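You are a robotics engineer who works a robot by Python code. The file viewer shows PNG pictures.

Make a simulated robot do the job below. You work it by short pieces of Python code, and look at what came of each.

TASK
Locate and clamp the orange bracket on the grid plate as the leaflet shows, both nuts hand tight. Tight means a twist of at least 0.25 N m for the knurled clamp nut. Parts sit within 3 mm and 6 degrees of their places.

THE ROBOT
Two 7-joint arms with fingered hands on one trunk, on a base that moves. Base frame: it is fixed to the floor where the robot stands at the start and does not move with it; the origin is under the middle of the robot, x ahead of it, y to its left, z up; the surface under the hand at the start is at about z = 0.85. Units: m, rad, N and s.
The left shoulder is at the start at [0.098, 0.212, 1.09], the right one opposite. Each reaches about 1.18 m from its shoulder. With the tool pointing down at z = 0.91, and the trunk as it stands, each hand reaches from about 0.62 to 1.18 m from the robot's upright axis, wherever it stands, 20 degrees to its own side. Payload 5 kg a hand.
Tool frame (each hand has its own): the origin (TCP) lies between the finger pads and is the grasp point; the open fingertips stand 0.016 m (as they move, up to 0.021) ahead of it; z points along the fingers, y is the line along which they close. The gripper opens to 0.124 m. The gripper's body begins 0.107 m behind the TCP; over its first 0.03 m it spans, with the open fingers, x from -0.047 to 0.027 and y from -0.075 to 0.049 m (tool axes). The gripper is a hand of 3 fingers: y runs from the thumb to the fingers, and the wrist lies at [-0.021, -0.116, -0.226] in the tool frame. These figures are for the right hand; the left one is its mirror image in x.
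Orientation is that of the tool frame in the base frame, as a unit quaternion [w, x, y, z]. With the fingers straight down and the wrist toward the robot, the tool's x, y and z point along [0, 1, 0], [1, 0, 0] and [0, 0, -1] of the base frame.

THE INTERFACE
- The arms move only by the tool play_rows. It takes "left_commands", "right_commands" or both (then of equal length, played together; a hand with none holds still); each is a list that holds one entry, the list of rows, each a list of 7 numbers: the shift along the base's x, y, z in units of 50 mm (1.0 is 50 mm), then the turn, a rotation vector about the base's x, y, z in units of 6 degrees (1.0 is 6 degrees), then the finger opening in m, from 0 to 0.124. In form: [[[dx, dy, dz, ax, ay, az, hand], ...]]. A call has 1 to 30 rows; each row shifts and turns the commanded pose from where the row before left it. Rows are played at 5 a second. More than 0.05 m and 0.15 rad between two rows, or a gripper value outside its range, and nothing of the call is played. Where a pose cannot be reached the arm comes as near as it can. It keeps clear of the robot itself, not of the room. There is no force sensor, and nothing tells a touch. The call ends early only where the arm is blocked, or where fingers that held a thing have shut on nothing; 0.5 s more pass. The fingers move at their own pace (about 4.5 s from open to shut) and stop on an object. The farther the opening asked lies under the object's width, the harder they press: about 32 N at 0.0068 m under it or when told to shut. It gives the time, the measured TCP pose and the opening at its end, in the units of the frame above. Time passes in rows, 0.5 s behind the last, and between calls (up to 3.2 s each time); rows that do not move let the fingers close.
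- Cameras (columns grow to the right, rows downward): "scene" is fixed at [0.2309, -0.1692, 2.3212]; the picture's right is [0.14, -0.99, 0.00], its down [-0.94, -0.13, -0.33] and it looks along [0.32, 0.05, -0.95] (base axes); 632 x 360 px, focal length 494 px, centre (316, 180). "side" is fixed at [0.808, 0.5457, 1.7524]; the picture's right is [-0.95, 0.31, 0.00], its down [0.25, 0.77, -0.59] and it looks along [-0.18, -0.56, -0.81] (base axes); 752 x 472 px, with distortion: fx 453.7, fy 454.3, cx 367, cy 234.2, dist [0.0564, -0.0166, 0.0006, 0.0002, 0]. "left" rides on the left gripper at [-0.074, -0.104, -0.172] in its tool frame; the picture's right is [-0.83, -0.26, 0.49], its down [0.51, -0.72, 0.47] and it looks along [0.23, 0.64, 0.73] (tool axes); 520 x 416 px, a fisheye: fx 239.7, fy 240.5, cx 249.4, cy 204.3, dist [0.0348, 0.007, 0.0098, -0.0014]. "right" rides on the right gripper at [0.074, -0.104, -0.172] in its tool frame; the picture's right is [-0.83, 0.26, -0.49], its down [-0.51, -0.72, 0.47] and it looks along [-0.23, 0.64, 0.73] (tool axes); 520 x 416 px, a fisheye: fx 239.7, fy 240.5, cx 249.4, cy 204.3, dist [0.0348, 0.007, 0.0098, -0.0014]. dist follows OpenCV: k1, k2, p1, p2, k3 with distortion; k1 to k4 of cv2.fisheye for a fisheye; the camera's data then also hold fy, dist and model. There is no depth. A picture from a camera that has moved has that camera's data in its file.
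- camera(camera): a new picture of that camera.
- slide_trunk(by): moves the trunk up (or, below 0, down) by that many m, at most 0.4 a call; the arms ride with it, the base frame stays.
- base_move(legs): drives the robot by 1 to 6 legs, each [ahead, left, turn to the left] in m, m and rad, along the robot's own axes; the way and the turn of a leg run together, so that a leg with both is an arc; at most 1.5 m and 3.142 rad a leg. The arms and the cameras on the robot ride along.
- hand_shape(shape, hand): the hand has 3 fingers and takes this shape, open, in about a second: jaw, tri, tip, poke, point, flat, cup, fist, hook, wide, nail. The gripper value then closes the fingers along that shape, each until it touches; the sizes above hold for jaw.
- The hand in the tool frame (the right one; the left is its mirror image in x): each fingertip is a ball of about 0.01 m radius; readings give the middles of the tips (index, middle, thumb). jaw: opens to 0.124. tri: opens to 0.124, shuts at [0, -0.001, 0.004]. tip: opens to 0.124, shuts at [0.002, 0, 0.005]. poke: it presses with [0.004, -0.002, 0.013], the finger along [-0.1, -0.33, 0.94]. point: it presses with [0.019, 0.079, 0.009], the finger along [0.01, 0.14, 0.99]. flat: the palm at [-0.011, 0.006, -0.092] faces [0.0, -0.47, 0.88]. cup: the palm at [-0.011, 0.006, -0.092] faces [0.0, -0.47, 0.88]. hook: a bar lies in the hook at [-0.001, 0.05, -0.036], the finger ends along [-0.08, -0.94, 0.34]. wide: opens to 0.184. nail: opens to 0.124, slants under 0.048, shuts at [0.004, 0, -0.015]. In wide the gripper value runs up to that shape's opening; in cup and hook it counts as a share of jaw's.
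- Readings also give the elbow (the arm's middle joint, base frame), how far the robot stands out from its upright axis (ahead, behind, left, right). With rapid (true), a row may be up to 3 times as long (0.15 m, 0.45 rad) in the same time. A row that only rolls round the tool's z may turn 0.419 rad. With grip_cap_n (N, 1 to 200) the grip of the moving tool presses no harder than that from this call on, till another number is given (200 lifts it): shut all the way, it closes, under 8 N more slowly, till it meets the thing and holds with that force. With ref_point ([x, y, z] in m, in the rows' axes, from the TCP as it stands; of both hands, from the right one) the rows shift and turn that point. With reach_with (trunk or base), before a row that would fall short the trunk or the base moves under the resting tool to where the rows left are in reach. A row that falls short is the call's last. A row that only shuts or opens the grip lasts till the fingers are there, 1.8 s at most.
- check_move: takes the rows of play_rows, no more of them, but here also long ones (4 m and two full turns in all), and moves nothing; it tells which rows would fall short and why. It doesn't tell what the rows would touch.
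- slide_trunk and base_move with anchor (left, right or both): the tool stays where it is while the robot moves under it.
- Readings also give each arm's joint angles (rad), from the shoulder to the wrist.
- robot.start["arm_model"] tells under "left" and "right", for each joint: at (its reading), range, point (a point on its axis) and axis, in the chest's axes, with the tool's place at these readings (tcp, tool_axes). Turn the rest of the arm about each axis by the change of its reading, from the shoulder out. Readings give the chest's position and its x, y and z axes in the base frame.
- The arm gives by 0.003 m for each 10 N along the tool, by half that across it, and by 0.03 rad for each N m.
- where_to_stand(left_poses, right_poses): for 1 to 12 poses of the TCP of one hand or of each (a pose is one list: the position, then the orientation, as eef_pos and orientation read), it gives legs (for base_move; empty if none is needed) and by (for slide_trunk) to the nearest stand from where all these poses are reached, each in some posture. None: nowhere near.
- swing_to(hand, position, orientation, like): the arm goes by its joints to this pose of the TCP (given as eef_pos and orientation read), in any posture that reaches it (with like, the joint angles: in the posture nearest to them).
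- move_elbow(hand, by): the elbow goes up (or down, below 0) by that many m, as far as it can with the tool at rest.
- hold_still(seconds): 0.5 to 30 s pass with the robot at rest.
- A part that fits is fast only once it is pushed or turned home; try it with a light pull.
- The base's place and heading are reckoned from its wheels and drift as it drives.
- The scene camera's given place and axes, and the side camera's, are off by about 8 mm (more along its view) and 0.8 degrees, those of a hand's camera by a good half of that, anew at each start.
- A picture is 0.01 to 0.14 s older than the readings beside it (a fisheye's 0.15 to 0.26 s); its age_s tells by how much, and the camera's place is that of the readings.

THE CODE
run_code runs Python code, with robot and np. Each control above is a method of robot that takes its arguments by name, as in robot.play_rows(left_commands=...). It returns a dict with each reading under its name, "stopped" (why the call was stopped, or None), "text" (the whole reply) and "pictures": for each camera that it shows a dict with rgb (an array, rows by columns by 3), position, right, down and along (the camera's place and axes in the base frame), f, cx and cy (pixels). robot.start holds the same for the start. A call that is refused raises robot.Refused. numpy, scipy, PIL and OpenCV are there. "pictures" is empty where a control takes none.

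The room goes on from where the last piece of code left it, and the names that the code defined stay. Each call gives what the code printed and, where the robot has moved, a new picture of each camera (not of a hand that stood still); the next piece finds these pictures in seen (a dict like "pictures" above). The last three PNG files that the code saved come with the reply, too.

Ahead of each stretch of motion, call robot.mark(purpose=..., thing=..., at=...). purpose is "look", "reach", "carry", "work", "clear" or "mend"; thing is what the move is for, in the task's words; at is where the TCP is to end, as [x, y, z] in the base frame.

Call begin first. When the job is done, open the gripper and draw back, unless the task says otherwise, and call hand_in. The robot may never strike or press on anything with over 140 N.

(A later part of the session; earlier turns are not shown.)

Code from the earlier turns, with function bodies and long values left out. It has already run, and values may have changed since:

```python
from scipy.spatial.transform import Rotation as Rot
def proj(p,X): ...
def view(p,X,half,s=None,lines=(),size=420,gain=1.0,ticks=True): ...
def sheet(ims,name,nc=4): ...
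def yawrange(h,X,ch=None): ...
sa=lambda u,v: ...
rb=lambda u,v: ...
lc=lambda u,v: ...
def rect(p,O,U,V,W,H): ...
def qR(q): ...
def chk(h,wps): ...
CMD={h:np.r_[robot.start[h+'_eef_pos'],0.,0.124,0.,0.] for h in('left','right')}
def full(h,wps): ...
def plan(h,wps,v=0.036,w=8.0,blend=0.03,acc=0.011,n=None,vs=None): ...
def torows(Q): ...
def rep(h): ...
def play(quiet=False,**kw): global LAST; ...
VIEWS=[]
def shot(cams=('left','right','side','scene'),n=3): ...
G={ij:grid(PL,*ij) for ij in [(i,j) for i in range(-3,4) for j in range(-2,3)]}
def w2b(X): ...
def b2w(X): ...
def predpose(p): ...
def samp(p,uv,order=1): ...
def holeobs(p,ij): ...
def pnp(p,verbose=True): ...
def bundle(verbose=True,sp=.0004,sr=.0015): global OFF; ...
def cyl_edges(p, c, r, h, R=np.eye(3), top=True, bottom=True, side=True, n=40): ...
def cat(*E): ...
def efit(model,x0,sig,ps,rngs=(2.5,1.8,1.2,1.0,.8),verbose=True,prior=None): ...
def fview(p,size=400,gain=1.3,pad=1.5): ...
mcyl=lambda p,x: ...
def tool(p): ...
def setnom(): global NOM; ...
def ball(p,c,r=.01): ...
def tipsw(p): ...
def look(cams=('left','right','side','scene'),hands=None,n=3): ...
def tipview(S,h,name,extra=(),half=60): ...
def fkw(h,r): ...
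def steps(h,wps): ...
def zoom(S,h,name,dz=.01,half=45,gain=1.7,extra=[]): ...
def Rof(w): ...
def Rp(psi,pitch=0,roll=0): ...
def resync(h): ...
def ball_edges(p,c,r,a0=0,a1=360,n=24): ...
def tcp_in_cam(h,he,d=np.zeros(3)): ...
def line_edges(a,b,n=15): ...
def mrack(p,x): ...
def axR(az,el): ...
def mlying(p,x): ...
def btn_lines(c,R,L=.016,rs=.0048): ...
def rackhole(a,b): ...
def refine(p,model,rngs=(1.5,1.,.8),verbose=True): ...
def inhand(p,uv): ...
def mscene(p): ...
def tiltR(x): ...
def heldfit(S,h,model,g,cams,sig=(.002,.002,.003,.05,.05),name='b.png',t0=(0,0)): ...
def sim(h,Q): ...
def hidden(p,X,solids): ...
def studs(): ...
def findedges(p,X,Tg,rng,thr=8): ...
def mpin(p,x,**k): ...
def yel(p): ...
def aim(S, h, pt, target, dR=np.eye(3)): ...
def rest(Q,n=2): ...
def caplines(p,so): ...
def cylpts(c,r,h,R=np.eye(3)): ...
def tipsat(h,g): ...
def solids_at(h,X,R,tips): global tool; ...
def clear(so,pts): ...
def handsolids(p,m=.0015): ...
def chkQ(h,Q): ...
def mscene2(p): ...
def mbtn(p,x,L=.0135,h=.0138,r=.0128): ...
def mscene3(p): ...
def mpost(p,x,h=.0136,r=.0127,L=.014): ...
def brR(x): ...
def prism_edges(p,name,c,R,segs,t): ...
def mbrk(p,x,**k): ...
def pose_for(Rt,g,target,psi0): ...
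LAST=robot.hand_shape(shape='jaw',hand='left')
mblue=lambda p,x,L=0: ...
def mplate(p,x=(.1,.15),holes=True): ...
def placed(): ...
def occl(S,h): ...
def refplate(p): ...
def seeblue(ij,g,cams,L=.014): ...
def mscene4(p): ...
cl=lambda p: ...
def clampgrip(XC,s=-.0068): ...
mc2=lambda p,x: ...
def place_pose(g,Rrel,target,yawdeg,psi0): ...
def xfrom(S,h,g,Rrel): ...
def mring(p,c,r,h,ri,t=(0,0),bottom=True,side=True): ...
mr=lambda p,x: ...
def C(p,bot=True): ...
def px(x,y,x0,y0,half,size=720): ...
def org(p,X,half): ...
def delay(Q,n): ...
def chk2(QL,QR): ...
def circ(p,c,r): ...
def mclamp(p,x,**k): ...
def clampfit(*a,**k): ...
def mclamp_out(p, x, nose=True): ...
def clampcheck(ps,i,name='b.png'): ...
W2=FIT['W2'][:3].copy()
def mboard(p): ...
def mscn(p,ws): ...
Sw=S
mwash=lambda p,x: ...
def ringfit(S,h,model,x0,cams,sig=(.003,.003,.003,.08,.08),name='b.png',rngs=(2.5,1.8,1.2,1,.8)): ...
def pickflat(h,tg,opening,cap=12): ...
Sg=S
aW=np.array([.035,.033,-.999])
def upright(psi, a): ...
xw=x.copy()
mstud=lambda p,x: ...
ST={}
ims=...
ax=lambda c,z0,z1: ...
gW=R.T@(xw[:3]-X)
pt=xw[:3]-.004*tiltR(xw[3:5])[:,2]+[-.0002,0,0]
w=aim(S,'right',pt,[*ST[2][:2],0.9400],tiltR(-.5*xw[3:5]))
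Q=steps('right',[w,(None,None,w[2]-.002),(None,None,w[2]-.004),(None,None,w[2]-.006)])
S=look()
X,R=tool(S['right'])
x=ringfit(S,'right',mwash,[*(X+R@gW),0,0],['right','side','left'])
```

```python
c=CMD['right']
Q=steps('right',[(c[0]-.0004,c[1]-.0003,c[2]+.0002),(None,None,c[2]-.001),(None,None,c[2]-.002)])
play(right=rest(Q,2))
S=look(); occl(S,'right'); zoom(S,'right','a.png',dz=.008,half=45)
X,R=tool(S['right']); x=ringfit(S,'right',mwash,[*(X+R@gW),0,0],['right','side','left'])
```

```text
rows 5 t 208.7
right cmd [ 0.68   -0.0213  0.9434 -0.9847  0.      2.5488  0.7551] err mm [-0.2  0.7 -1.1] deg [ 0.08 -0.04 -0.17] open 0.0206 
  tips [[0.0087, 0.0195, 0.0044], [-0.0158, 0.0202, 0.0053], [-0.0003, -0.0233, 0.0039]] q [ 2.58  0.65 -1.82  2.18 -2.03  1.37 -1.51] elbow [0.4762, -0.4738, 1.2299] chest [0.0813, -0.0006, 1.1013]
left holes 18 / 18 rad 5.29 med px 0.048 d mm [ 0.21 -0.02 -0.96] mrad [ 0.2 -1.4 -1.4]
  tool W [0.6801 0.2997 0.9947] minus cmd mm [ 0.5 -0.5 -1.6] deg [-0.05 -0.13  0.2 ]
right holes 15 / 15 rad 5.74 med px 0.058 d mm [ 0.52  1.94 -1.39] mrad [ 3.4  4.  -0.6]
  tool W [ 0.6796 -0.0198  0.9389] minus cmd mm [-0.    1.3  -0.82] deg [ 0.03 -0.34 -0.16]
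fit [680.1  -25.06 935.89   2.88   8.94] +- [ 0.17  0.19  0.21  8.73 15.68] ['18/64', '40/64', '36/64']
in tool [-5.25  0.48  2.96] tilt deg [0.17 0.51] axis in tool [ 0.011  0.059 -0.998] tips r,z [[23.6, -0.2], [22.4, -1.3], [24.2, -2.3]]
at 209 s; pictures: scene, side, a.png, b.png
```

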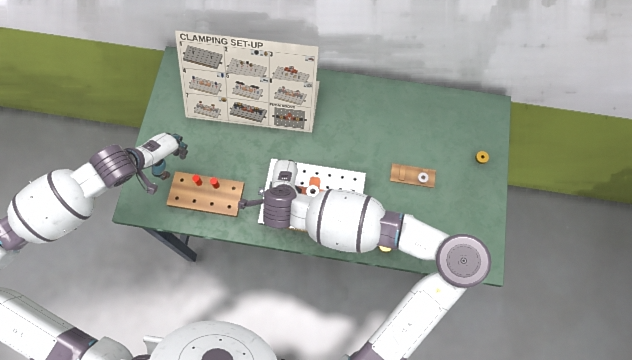

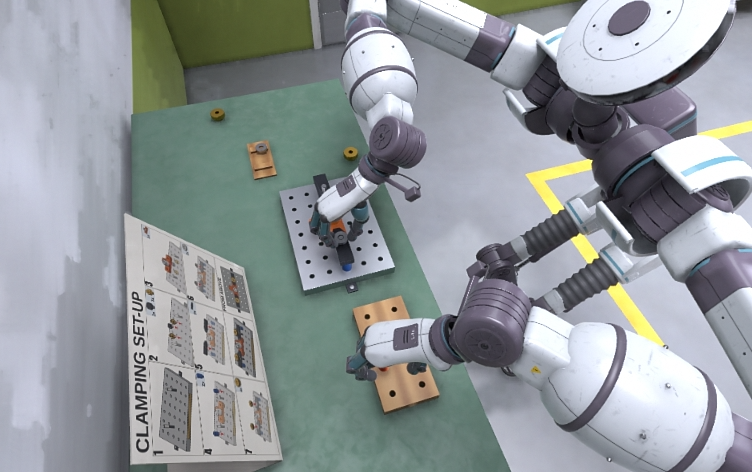

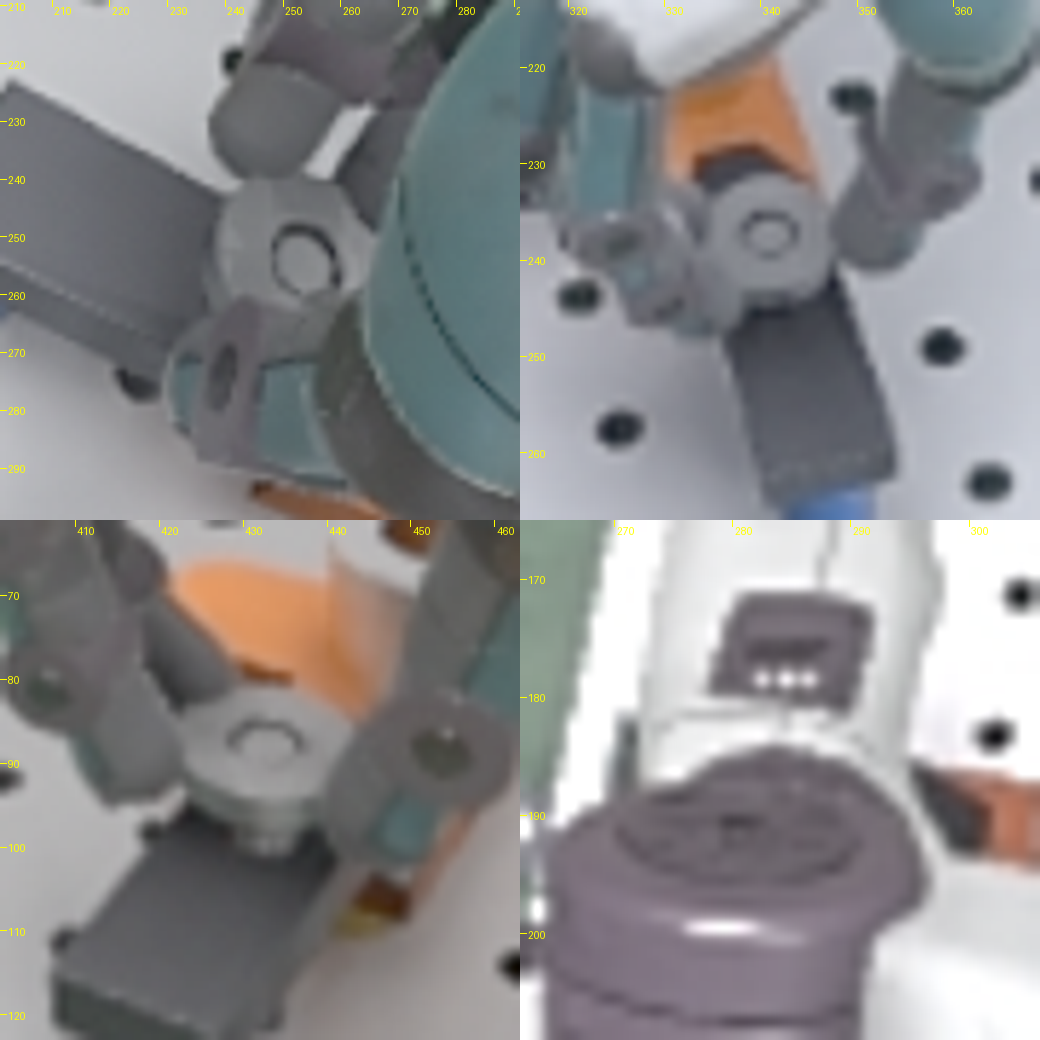

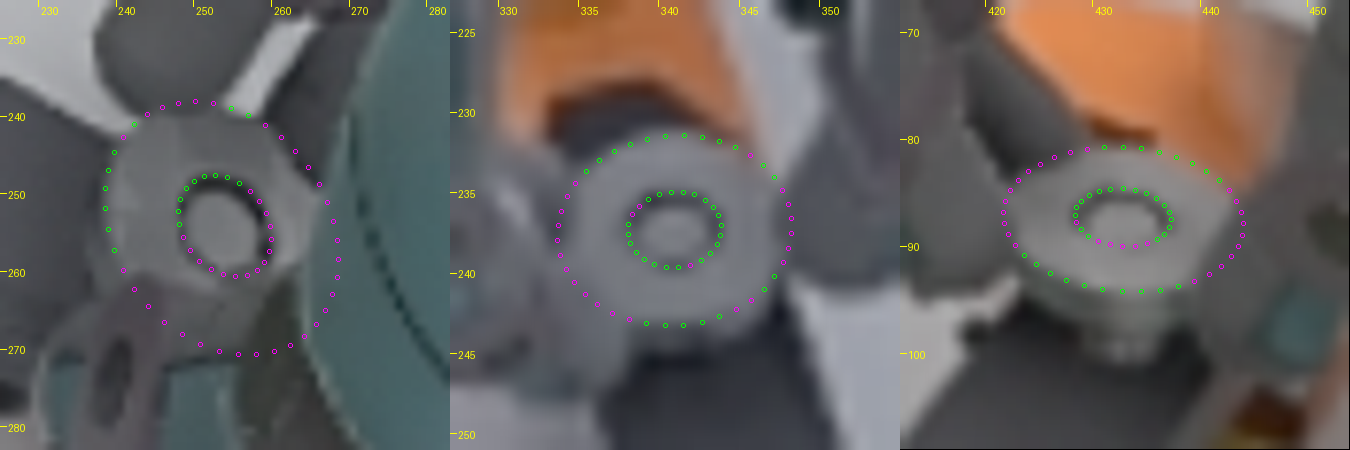

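```python
c=CMD['right']; cW=c.copy()
play(right=steps('right',[(c[0]+.0002,None,c[2]-.002),(None,None,c[2]-.0045),(None,None,c[2]-.0065),(None,None,c[2]-.0065)]),quiet=True)
robot.mark(purpose='clear',thing='washer',at=[0.68,-0.021,0.98])
play(right=steps('right',[(None,None,None,None,0.04)]))
S=look(hands=['right']); zoom(S,'right','b.png',dz=.008,half=45)
tg=np.array([0.8016,-0.4402,0.8719])
robot.mark(purpose='reach',thing='second washer',at=tg.tolist())
Q=plan('right',[(None,None,0.985),(tg[0]-.004,tg[1]+.016,0.965,-87,0.040,1.6,0),(tg[0],tg[1],0.888,-90.5),(None,None,0.877),(None,None,tg[2])],vs=[.036,.04,.03,.011,.004],blend=[(.022,.06),(.06,.04),.004,.002])
play(right=rest(Q,1))
S=look(hands=['right']); occl(S,'right'); zoom(S,'right','a.png',dz=.008,half=50)
```

```text
rows 1 t 211.2
right cmd [ 0.6802 -0.0213  0.9369 -0.9847  0.04    2.5488  0.7551] err mm [-0.5  0.  -0.3] deg [ 0.08 -0.04 -0.17] open 0.0414 
  tips [[0.0082, 0.0298, 0.005], [-0.0167, 0.0299, 0.0037], [-0.0003, -0.0311, 0.0032]] q [ 2.57  0.65 -1.82  2.18 -2.04  1.37 -1.51] elbow [0.4759, -0.4719, 1.23] chest [0.0813, -0.0006, 1.1013]
right holes 15 / 15 rad 5.76 med px 0.041 d mm [ 0.2   1.88 -2.09] mrad [1.7 2.4 0.9]
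  tool W [ 0.6797 -0.0199  0.9332] minus cmd mm [-0.04  1.2  -0.01] deg [ 0.05 -0.31 -0.17]
rows 22 t 215.8
right cmd [  0.8016  -0.4402   0.8719 -90.5      0.04     1.6      0.    ] err mm [ 1.5 -0.7  1.6] deg [-0.12 -0.13 -0.3 ] open 0.0416 
  tips [[0.0082, 0.0298, 0.005], [-0.0167, 0.0299, 0.0037], [-0.0003, -0.0311, 0.0032]] q [ 2.5   0.87 -2.    1.6  -1.91  1.81 -0.9 ] elbow [0.421, -0.5578, 1.1723] chest [0.0806, -0.0002, 1.1036]
right no plate
  tool W [ 0.8023 -0.438   0.8705] minus cmd mm [1.03 1.98 2.34] deg [-0.1   0.   -0.47]
at 216 s; pictures: scene, right, side, b.png, a.png
```

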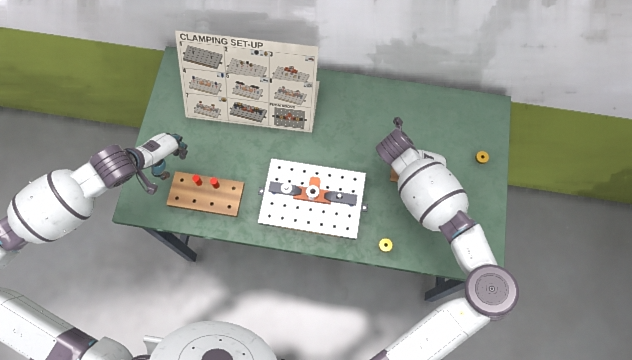

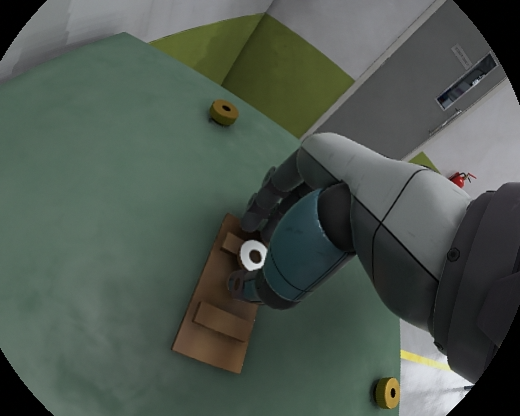

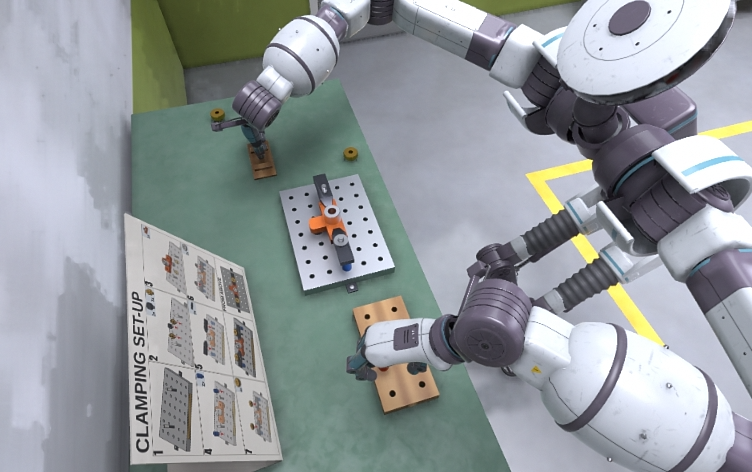

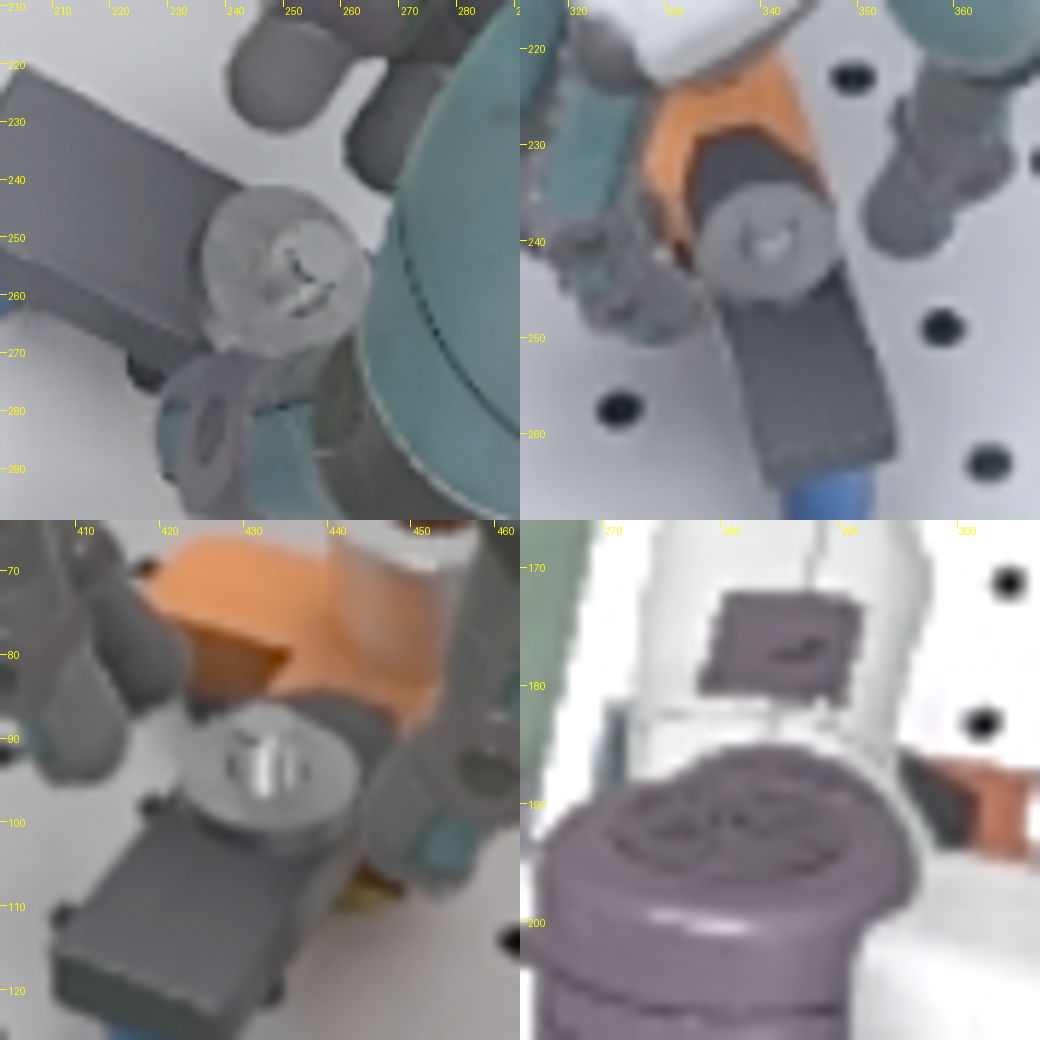

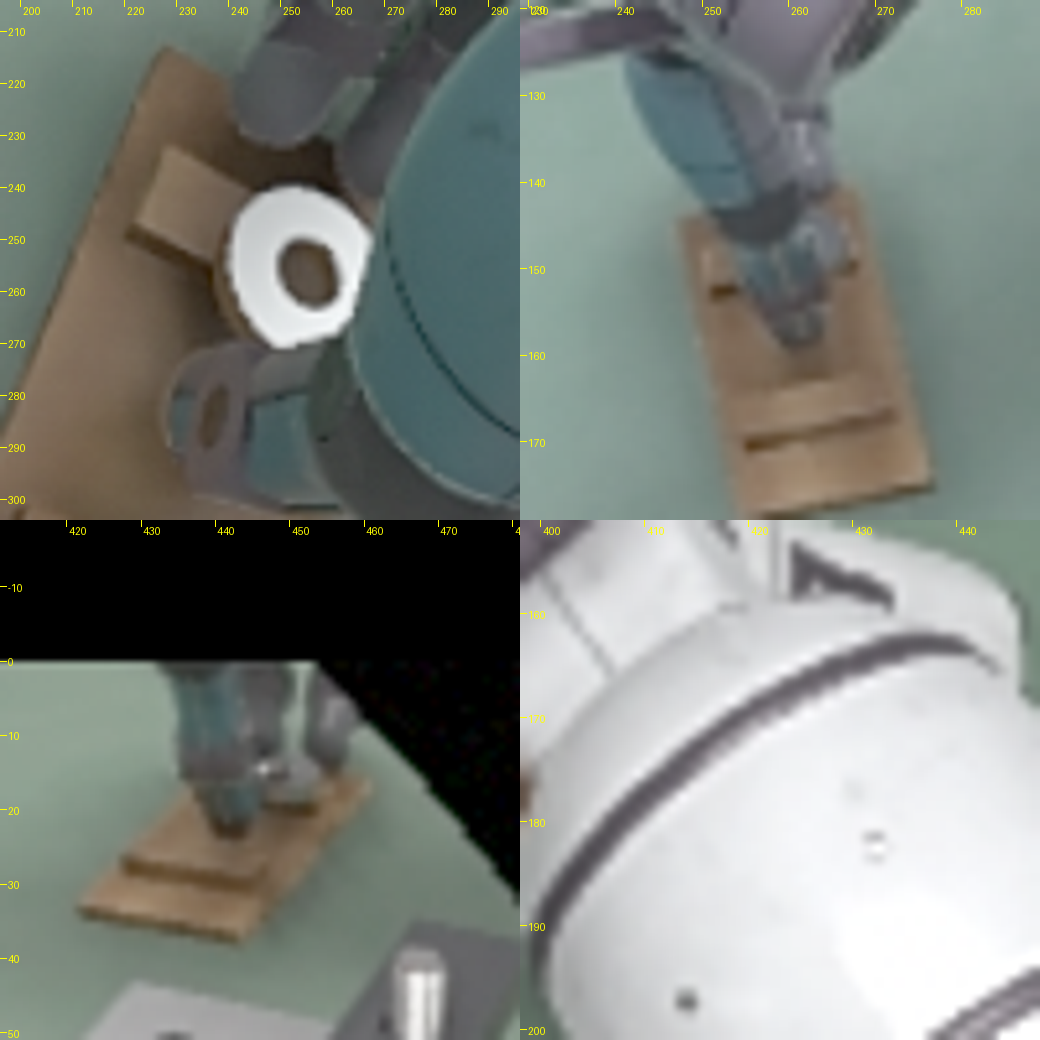

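```python
refine(S['right'],lambda p:mscn(p,[W2]),rngs=(3,2,1.5,1,.8)); Sw2=S
x=ringfit(S,'right',mwash,[*W2,0,0],['right'],sig=(.003,.003,.0004,1e-3,1e-3),name=None)
X,R=tool(S['right']); g=R.T@(x[:3]-X); d=R@[np.clip(g[0]+.005,-.002,.002),0,0]; c=CMD['right']
Q=steps('right',[(c[0]+d[0],c[1]-.0005,None),(None,None,None,None,0)])
play(right=rest(Q,3))
S=look(hands=['right']); occl(S,'right'); refine(S['right'],lambda p:mscn(p,[]),rngs=(3,2,1.5,1,.8))
x=ringfit(S,'right',mwash,[*(W2+[0,-.002,0]),0,0],['right'],sig=(.003,.003,.0006,.02,.02),rngs=(4,2.5,1.8,1.2,1,.8),name='c.png')
X,R=tool(S['right']); gW=R.T@(x[:3]-X)
tips=np.array(LAST['right_fingertips'])
if abs(tips[2,1])<.026 and tips[0,1]<.023:
    robot.mark(purpose='carry',thing='second washer',at=[0.678,-0.181,0.937])
    Q=steps('right',[(None,None,z) for z in (0.8733,0.8748,0.8765,0.8785,0.881)])
    play(right=rest(Q,1))
    S=look(hands=['right']); occl(S,'right'); refine(S['right'],lambda p:mscn(p,[]),rngs=(3,2,1.5,1,.8))
    X,R=tool(S['right']); x=ringfit(S,'right',mwash,[*(X+R@gW),0,0],['right'],sig=(.003,.003,.001,.1,.1),rngs=(4,2.5,1.8,1.2,1,.8))
zoom(S,'right','a.png',dz=.008,half=50)
```

```text
refine [ 0.22 -0.68 -1.11  0.94 -4.78 -7.18] 108 / 125 tool [ 0.8032 -0.4387  0.8691] minus cmd [1.94 1.3  0.95]
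fit [ 795.97 -437.7   866.42    0.02   -0.04] +- [0.18 0.28 0.39 1.   1.  ] ['29/64']
in tool [-7.27 -1.01  2.66] tilt deg [ 0. -0.] axis in tool [-0.001  0.026 -1.   ] tips r,z [[34.5, -1.5], [32.3, -0.2], [30.9, -1.3]]
rows 5 t 217.8
right cmd [  0.7996  -0.4407   0.8719 -90.5      0.       1.6      0.    ] err mm [ 0.4 -0.4  2. ] deg [-0.   -0.01 -0.42] open 0.0198 
  tips [[0.0088, 0.018, 0.0057], [-0.0149, 0.0201, 0.005], [0.0007, -0.0227, 0.0042]] q [ 2.5   0.88 -2.    1.61 -1.91  1.81 -0.9 ] elbow [0.4178, -0.5582, 1.1756] chest [0.0807, -0.0001, 1.1035]
right no plate
  tool W [ 0.7993 -0.4392  0.8709] minus cmd mm [0.04 1.26 2.75] deg [-0.   -0.09 -0.55]
refine [ 0.67  0.69 -0.62  2.69 -1.46  2.93] 99 / 103 tool [ 0.8006 -0.4389  0.8703] minus cmd [1.32 1.57 2.11]
fit [ 794.22 -440.41  866.35    5.87  -14.1 ] +- [ 0.27  0.41  0.59 16.41 18.63] ['17/64']
in tool [-6.38  1.48  3.93] tilt deg [ 0.34 -0.81] axis in tool [-0.009  0.036 -0.999] tips r,z [[22.5, -1.3], [20.5, -0.3], [25.2, -1.2]]
rows 6 t 219.2
right cmd [  0.7996  -0.4407   0.881  -90.5      0.       1.6      0.    ] err mm [ 1.5 -1.2 -0.5] deg [-0.12 -0.01 -0.3 ] open 0.0211 
  tips [[0.0081, 0.0178, 0.0048], [-0.0151, 0.0194, 0.0059], [-0.0002, -0.0227, 0.003]] q [ 2.51  0.88 -1.99  1.61 -1.9   1.82 -0.91] elbow [0.4185, -0.56, 1.179] chest [0.0811, -0.0003, 1.1035]
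right no plate
  tool W [ 0.7988 -0.4395  0.8794] minus cmd mm [-0.45  1.01  2.11] deg [-0.1   0.05 -0.49]
refine [  5.21  -0.67  -2.71  -7.11   6.8  -17.57] 50 / 62 tool [ 0.8016 -0.4394  0.8773] minus cmd [2.28 1.09 0.01]
fit [ 794.53 -440.44  873.42  -62.93  -68.29] +- [ 0.49  0.65  0.96 36.   34.43] ['20/64']
in tool [-6.96  1.01  4.  ] tilt deg [-3.61 -3.91] axis in tool [-0.088 -0.039 -0.995] tips r,z [[22.4, -2.8], [20.1, -1.9], [24.6, 1.3]]
at 219 s; pictures: scene, right, side, c.png, b.png, a.png
```

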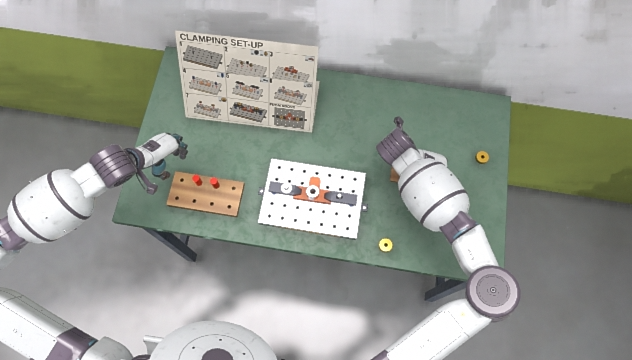

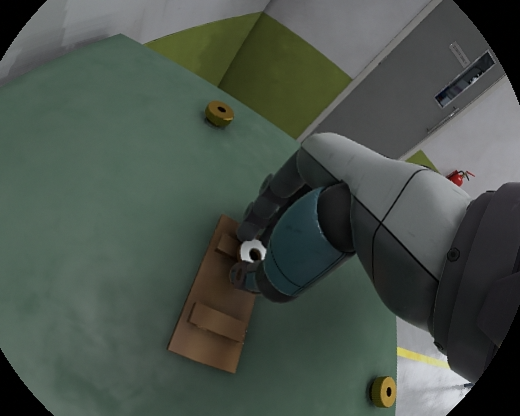

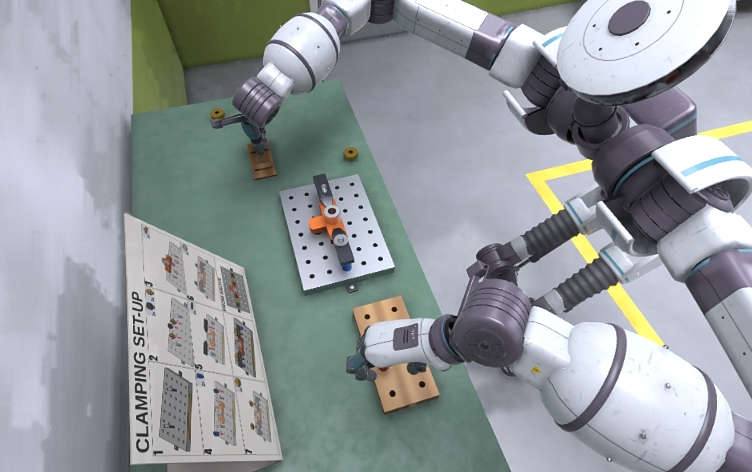

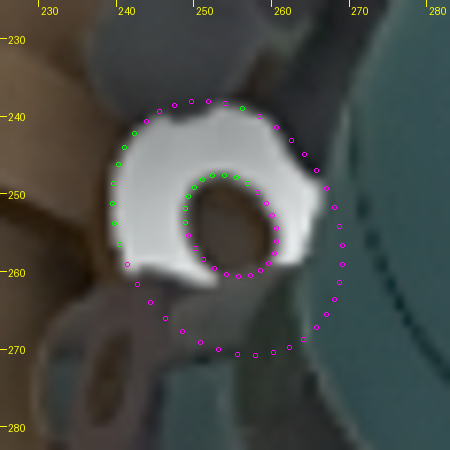

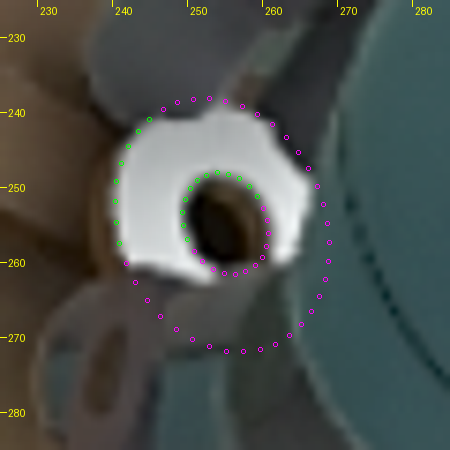

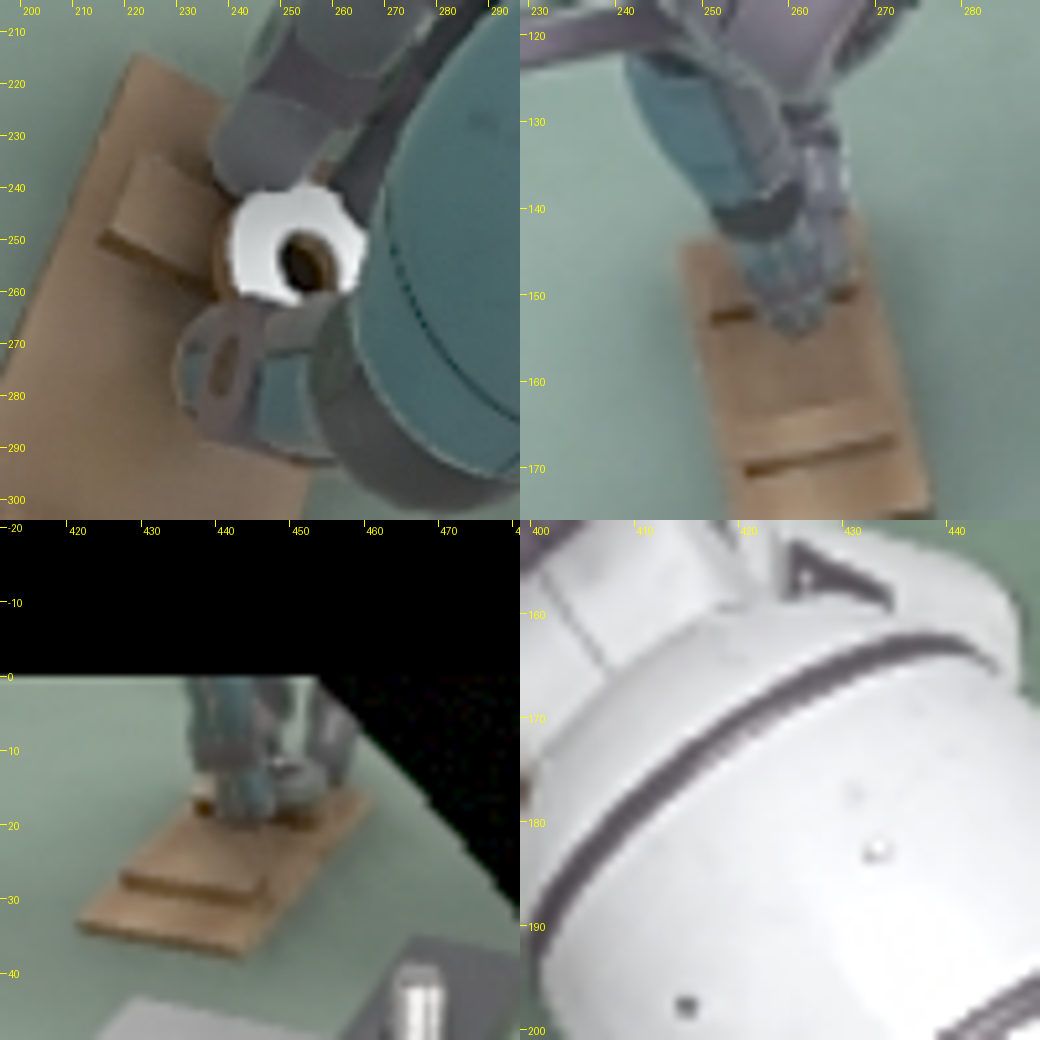

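```python
gW=np.array([-.0065,.0002,.003]); aW=np.array([-.03,.025,-.999])
w=pose_for(upright(-1,aW),gW,[*ST[-2][:2],0.9455],0); w[0]+=.0000; w[1]-=.001; w[2]+=.0004; print(w)
Q=plan('right',[(0.79,-0.425,0.962,-84),(w[0]+.008,w[1]-.02,0.975,w[3]-5,None,w[5],w[6]),w],v=.032,acc=.008,w=9,blend=[(.05,.06),(.06,.025)])
play(right=rest(Q,2))
S=look(); occl(S,'right'); zoom(S,'right','a.png',dz=.012,half=50)
X,R=tool(S['right']); x=ringfit(S,'right',mwash,[*(X+R@gW),0,0],['right','side','left']); print(ST[-2])
```

```text
[np.float64(0.6780029722220988), np.float64(-0.1793801826579336), np.float64(0.9524428170403874), np.float64(-0.9784999063794574), None, np.float64(1.4325190299245019), np.float64(-1.7196392817190325)]
rows 20 t 223.2
right cmd [ 0.678  -0.1794  0.9524 -0.9785  0.      1.4325 -1.7196] err mm [ 0.6 -0.6 -0.2] deg [-0.13 -0.29 -0.29] open 0.0204 
  tips [[0.0092, 0.0126, 0.0029], [-0.0154, 0.0206, 0.0054], [0.0, -0.0199, 0.0031]] q [ 2.59  0.99 -1.82  2.24 -2.02  1.34 -1.81] elbow [0.3679, -0.5931, 1.1975] chest [0.0809, -0.0001, 1.1039]
left holes 19 / 19 rad 5.23 med px 0.055 d mm [ 0.46 -0.45 -0.82] mrad [-0.2 -1.  -1. ]
  tool W [0.6801 0.2995 0.9948] minus cmd mm [ 0.59 -0.72 -1.49] deg [-0.04 -0.1   0.18]
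right holes 17 / 17 rad 5.82 med px 0.083 d mm [ 0.62  0.99 -2.14] mrad [ 2.3  1.9 -1.2]
  tool W [ 0.6785 -0.178   0.9488] minus cmd mm [0.83 1.19 0.12] deg [-0.2  -0.46 -0.37]
fit [ 679.41 -190.36  944.83   65.79  -20.99] +- [ 0.22  0.23  0.2  11.62 23.42] ['4/64', '31/64', '33/64']
in tool [-12.18   1.09   4.43] tilt deg [ 3.77 -1.2 ] axis in tool [-0.099  0.014 -0.995] tips r,z [[24.3, -0.4], [19.8, -0.4], [24.3, -0.2]]
[ 0.6778 -0.1848  0.9338  0.0057]
at 223 s; pictures: scene, right, side, a.png, b.png
```

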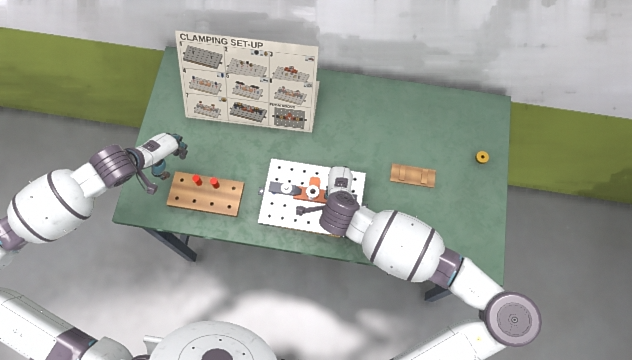

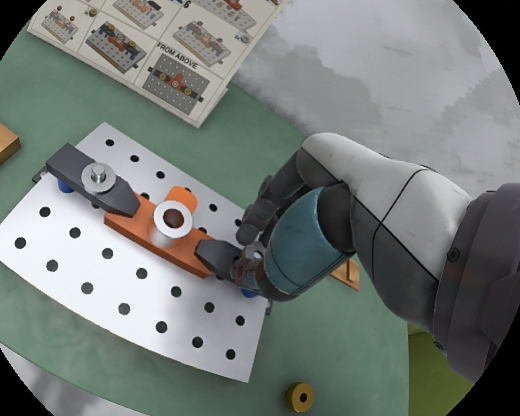

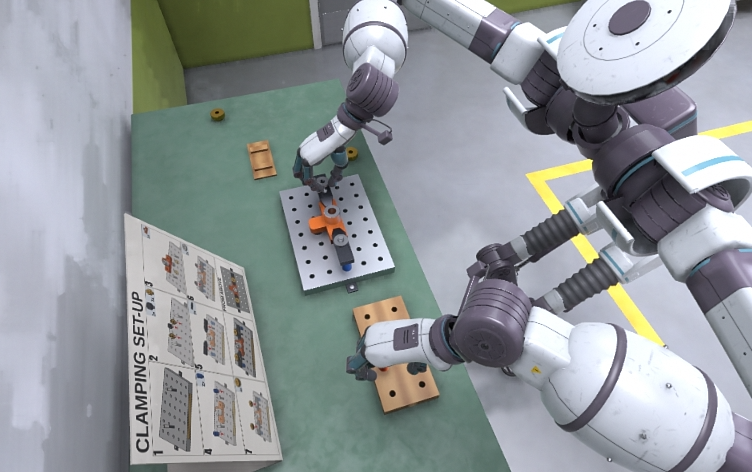

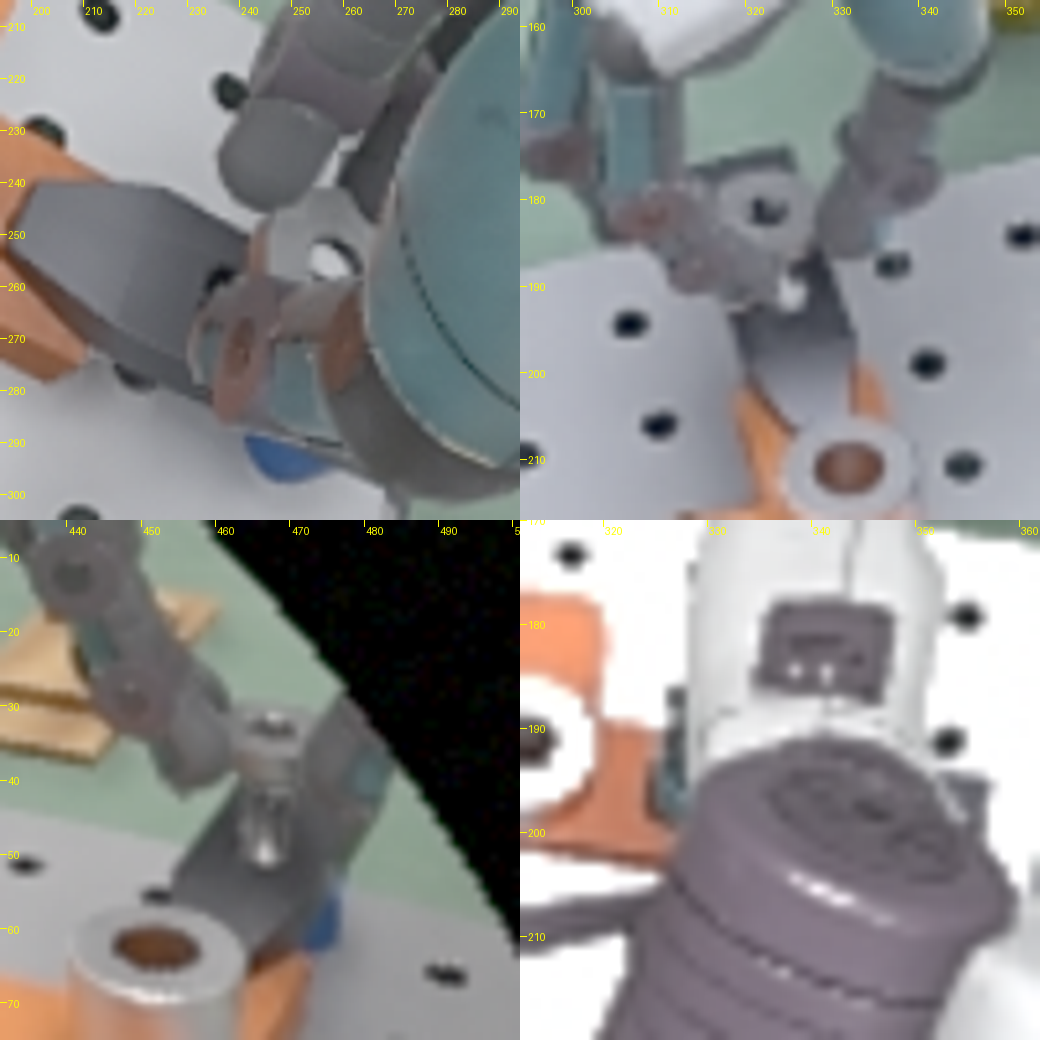

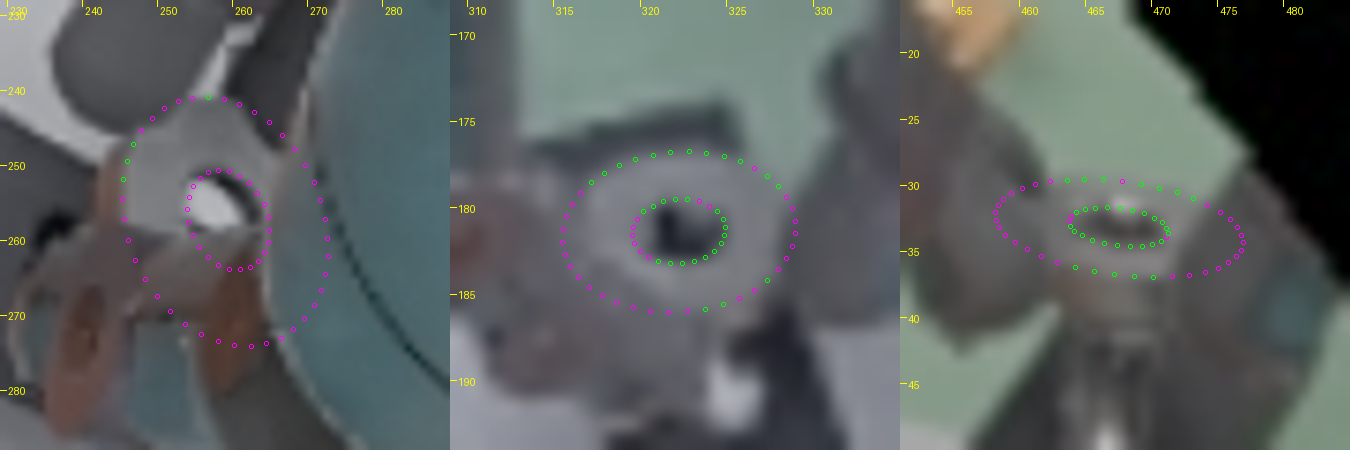

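```python
def mwash2(p,x):
    X_,T_=mwash(p,x)
    if p['cam']!='right': return X_,T_
    if 'keep' not in p:
        uv=proj(p,X_); Xt,Rt=tool(p); b=proj(p,Xt+np.array(p['tips'])@Rt.T)
        p['keep']=(uv[:,0]<263.5)&(uv[:,1]<258)&(np.linalg.norm(uv-b[0],axis=1)>10.5)&(np.linalg.norm(uv-b[1],axis=1)>9); p['occ']=[]
    return X_[p['keep']],T_[p['keep']]
def wmeas(g,a):
    S=look(('left','right','side'),hands=['right']); occl(S,'right'); X,R=tool(S['right']); v=R@a
    x=ringfit(S,'right',mwash2,[*(X+R@g),-v[1],v[0]],['right','side','left'],sig=(.003,.003,.003,.04,.04)); return S,x,R.T@(x[:3]-X),R.T@tiltR(x[3:5])[:,2]
gW=R.T@(x[:3]-X); aW=R.T@tiltR(x[3:5])[:,2]; g0=gW.copy()
S,x,gW,aW=wmeas(gW,aW); print('tips',S['right']['tips'])
if np.linalg.norm(gW-g0)<.003 and S['right']['tips'][2][1]<-.017:
    w=aim(S,'right',x[:3]-.004*tiltR(x[3:5])[:,2],[*(ST[-2][:2]*.5+G[(-2,0)][:2]*.5),0.9385],tiltR(-.8*x[3:5])); print(w)
    c=CMD['right']; mid=[None if a is None else (a+b)/2 for a,b in zip(w,c)]
    play(right=rest(steps('right',[mid,w,(None,None,w[2]-.002),(None,None,w[2]-.004)]),2),grip_cap_n=8)
    S,x,gW,aW=wmeas(gW,aW)
zoom(S,'right','a.png',dz=.008,half=45)
```

```text
right holes 17 / 17 rad 5.82 med px 0.083 d mm [ 0.62  0.99 -2.14] mrad [ 2.3  1.9 -1.3]
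  tool W [ 0.6785 -0.178   0.9488] minus cmd mm [0.83 1.19 0.12] deg [-0.2  -0.47 -0.37]
fit [ 679.26 -190.35  944.71   73.56   -3.05] +- [ 0.21  0.23  0.19 12.   21.72] ['17/18', '30/64', '32/64']
in tool [-12.17   0.93   4.55] tilt deg [ 4.21 -0.17] axis in tool [-0.107  0.032 -0.994] tips r,z [[24.4, -0.3], [20.0, 0.1], [24.2, -0.5]]
tips [[ 0.0092  0.0126  0.0029]
 [-0.0154  0.0206  0.0054]
 [ 0.     -0.0199  0.0031]]
[np.float64(0.6765337090198991), np.float64(-0.17393631973511597), np.float64(0.949504691549313), np.float64(-0.8966034648135075), None, np.float64(1.3480745145008226), np.float64(-5.0940439941700415)]
rows 6 t 224.7
right cmd [ 0.6765 -0.1739  0.9455 -0.8966  0.      1.3481 -5.094 ] err mm [ 0.2 -0.3 -1.7] deg [ 0.08 -0.17 -0.41] open 0.0199 
  tips [[0.0093, 0.0148, 0.0045], [-0.0157, 0.0224, 0.0056], [0.0005, -0.0218, 0.0031]] q [ 2.59  0.95 -1.83  2.24 -2.03  1.39 -1.8 ] elbow [0.3849, -0.58, 1.1979] chest [0.081, -0.0004, 1.1039]
right holes 16 / 16 rad 5.82 med px 0.091 d mm [ 0.36  1.81 -0.73] mrad [2.  3.5 0.7]
  tool W [ 0.6774 -0.172   0.9421] minus cmd mm [1.24 1.75 0.3 ] deg [-0.06 -0.37 -0.4 ]
fit [ 677.72 -184.02  939.23  -15.42    5.04] +- [ 0.15  0.16  0.17  9.56 17.68] ['19/21', '43/64', '36/64']
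in tool [-11.69   0.49   3.91] tilt deg [-0.88  0.29] axis in tool [-0.074  0.035 -0.997] tips r,z [[25.4, -1.6], [22.3, -0.6], [25.4, -0.9]]
at 225 s; pictures: scene, right, side, b.png, a.png
```

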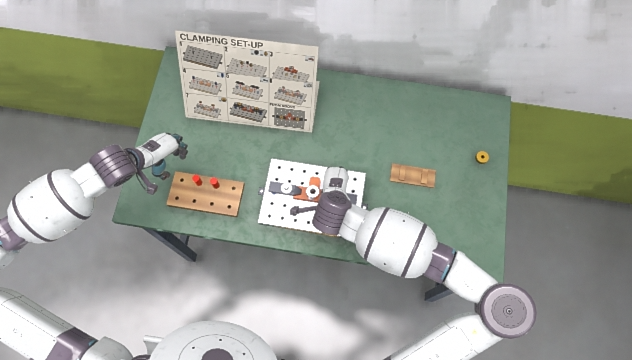

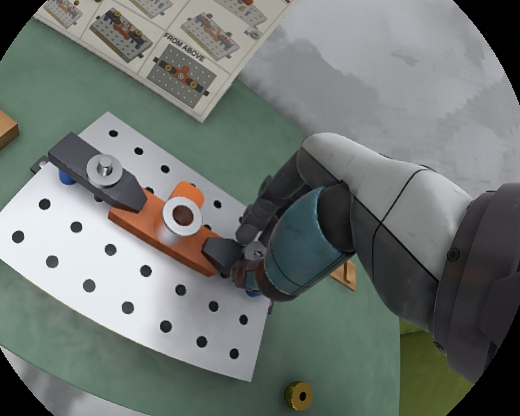

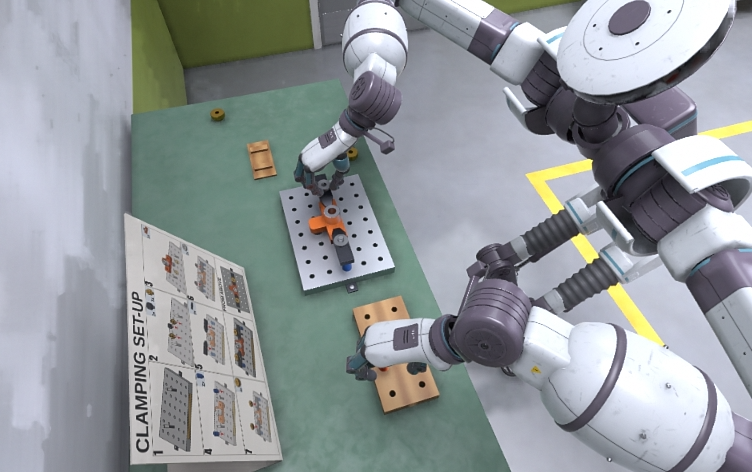

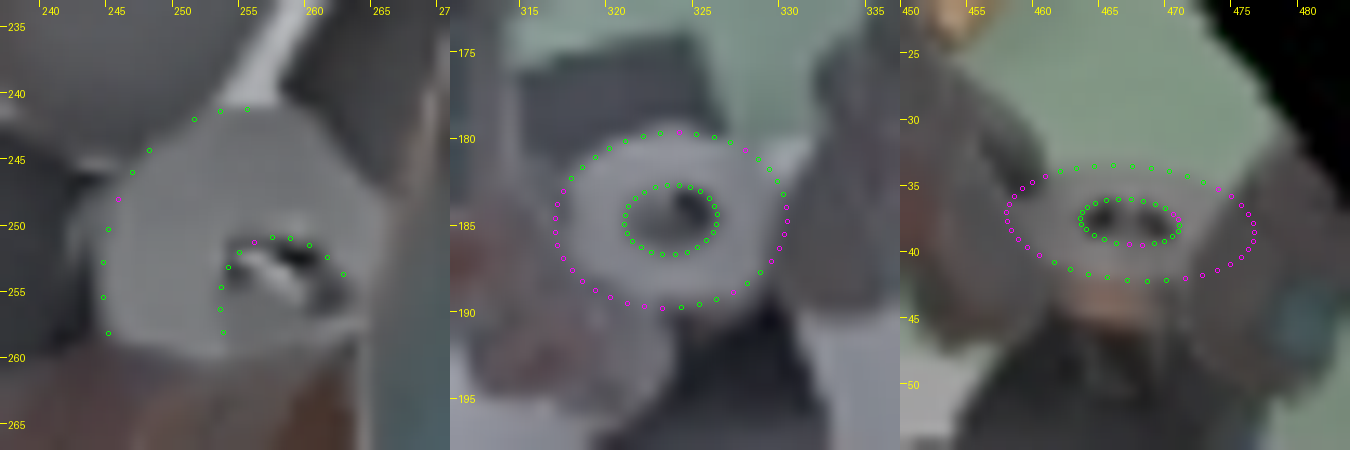

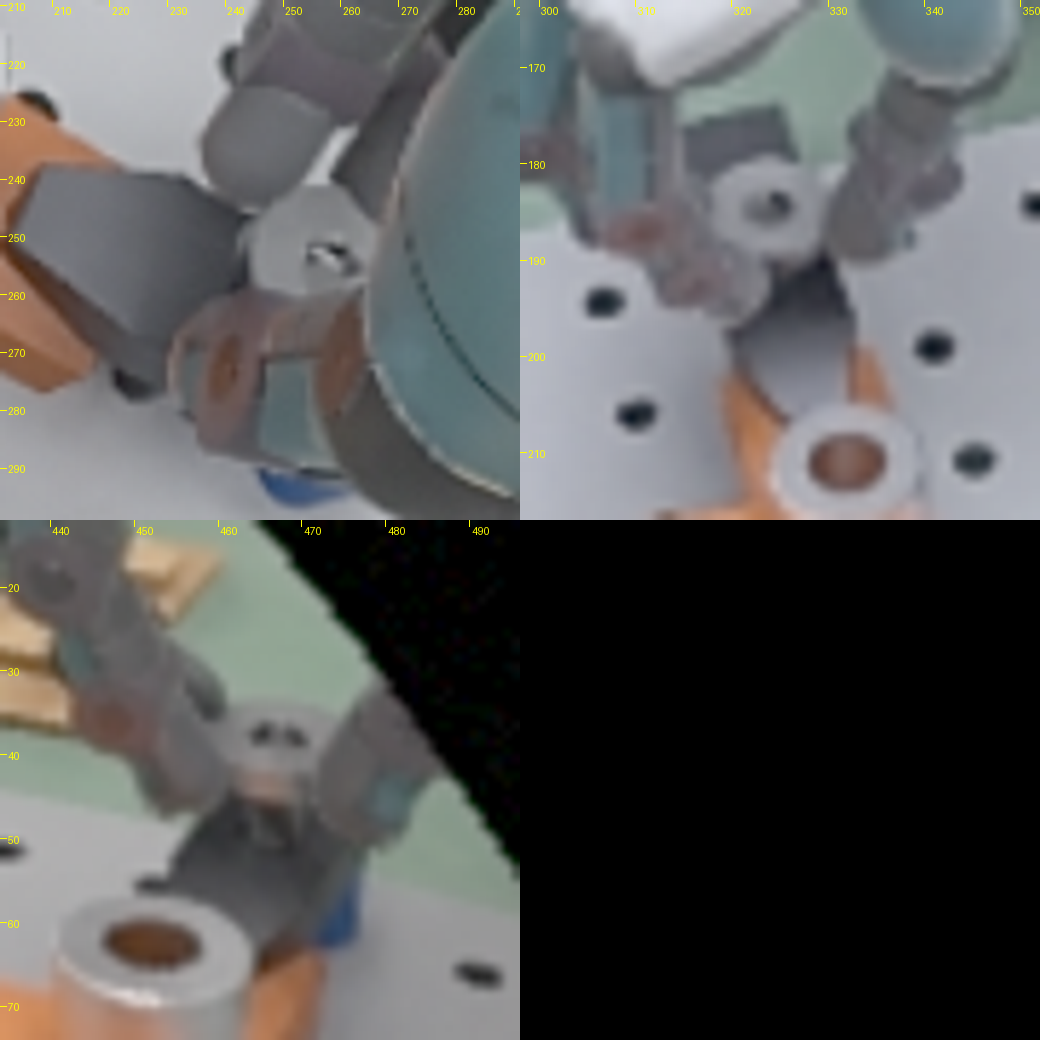

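```python
c=CMD['right']
Q=steps('right',[(c[0]+.0001,c[1]-.0009,c[2]+.0003),(None,None,c[2]-.001),(None,None,c[2]-.0022)])
play(right=rest(Q,2))
S,x,gW,aW=wmeas(gW,aW); zoom(S,'right','a.png',dz=.008,half=45)
```

```text
rows 5 t 225.8
right cmd [ 0.6766 -0.1748  0.9433 -0.8966  0.      1.3481 -5.094 ] err mm [ 0.7  0.3 -0.6] deg [-0.   -0.24 -0.25] open 0.0184 
  tips [[0.0084, 0.0129, 0.0043], [-0.0167, 0.0216, 0.0056], [0.0004, -0.0227, 0.0037]] q [ 2.59  0.95 -1.83  2.24 -2.04  1.39 -1.8 ] elbow [0.3856, -0.5819, 1.2007] chest [0.0811, -0.0003, 1.1039]
right holes 16 / 16 rad 5.86 med px 0.087 d mm [ 1.02  1.72 -2.82] mrad [1.  2.8 1.1]
  tool W [ 0.677  -0.173   0.9398] minus cmd mm [0.67 1.7  0.21] deg [-0.06 -0.42 -0.37]
fit [ 676.79 -185.32  936.58  -17.04  -22.01] +- [ 0.19  0.24  0.22 10.51 22.13] ['12/16', '45/64', '28/64']
in tool [-12.03   0.01   4.29] tilt deg [-0.98 -1.26] axis in tool [-0.073  0.009 -0.997] tips r,z [[24.1, -1.4], [22.1, -0.8], [25.9, -0.5]]
at 226 s; pictures: scene, side, b.png, a.png
```

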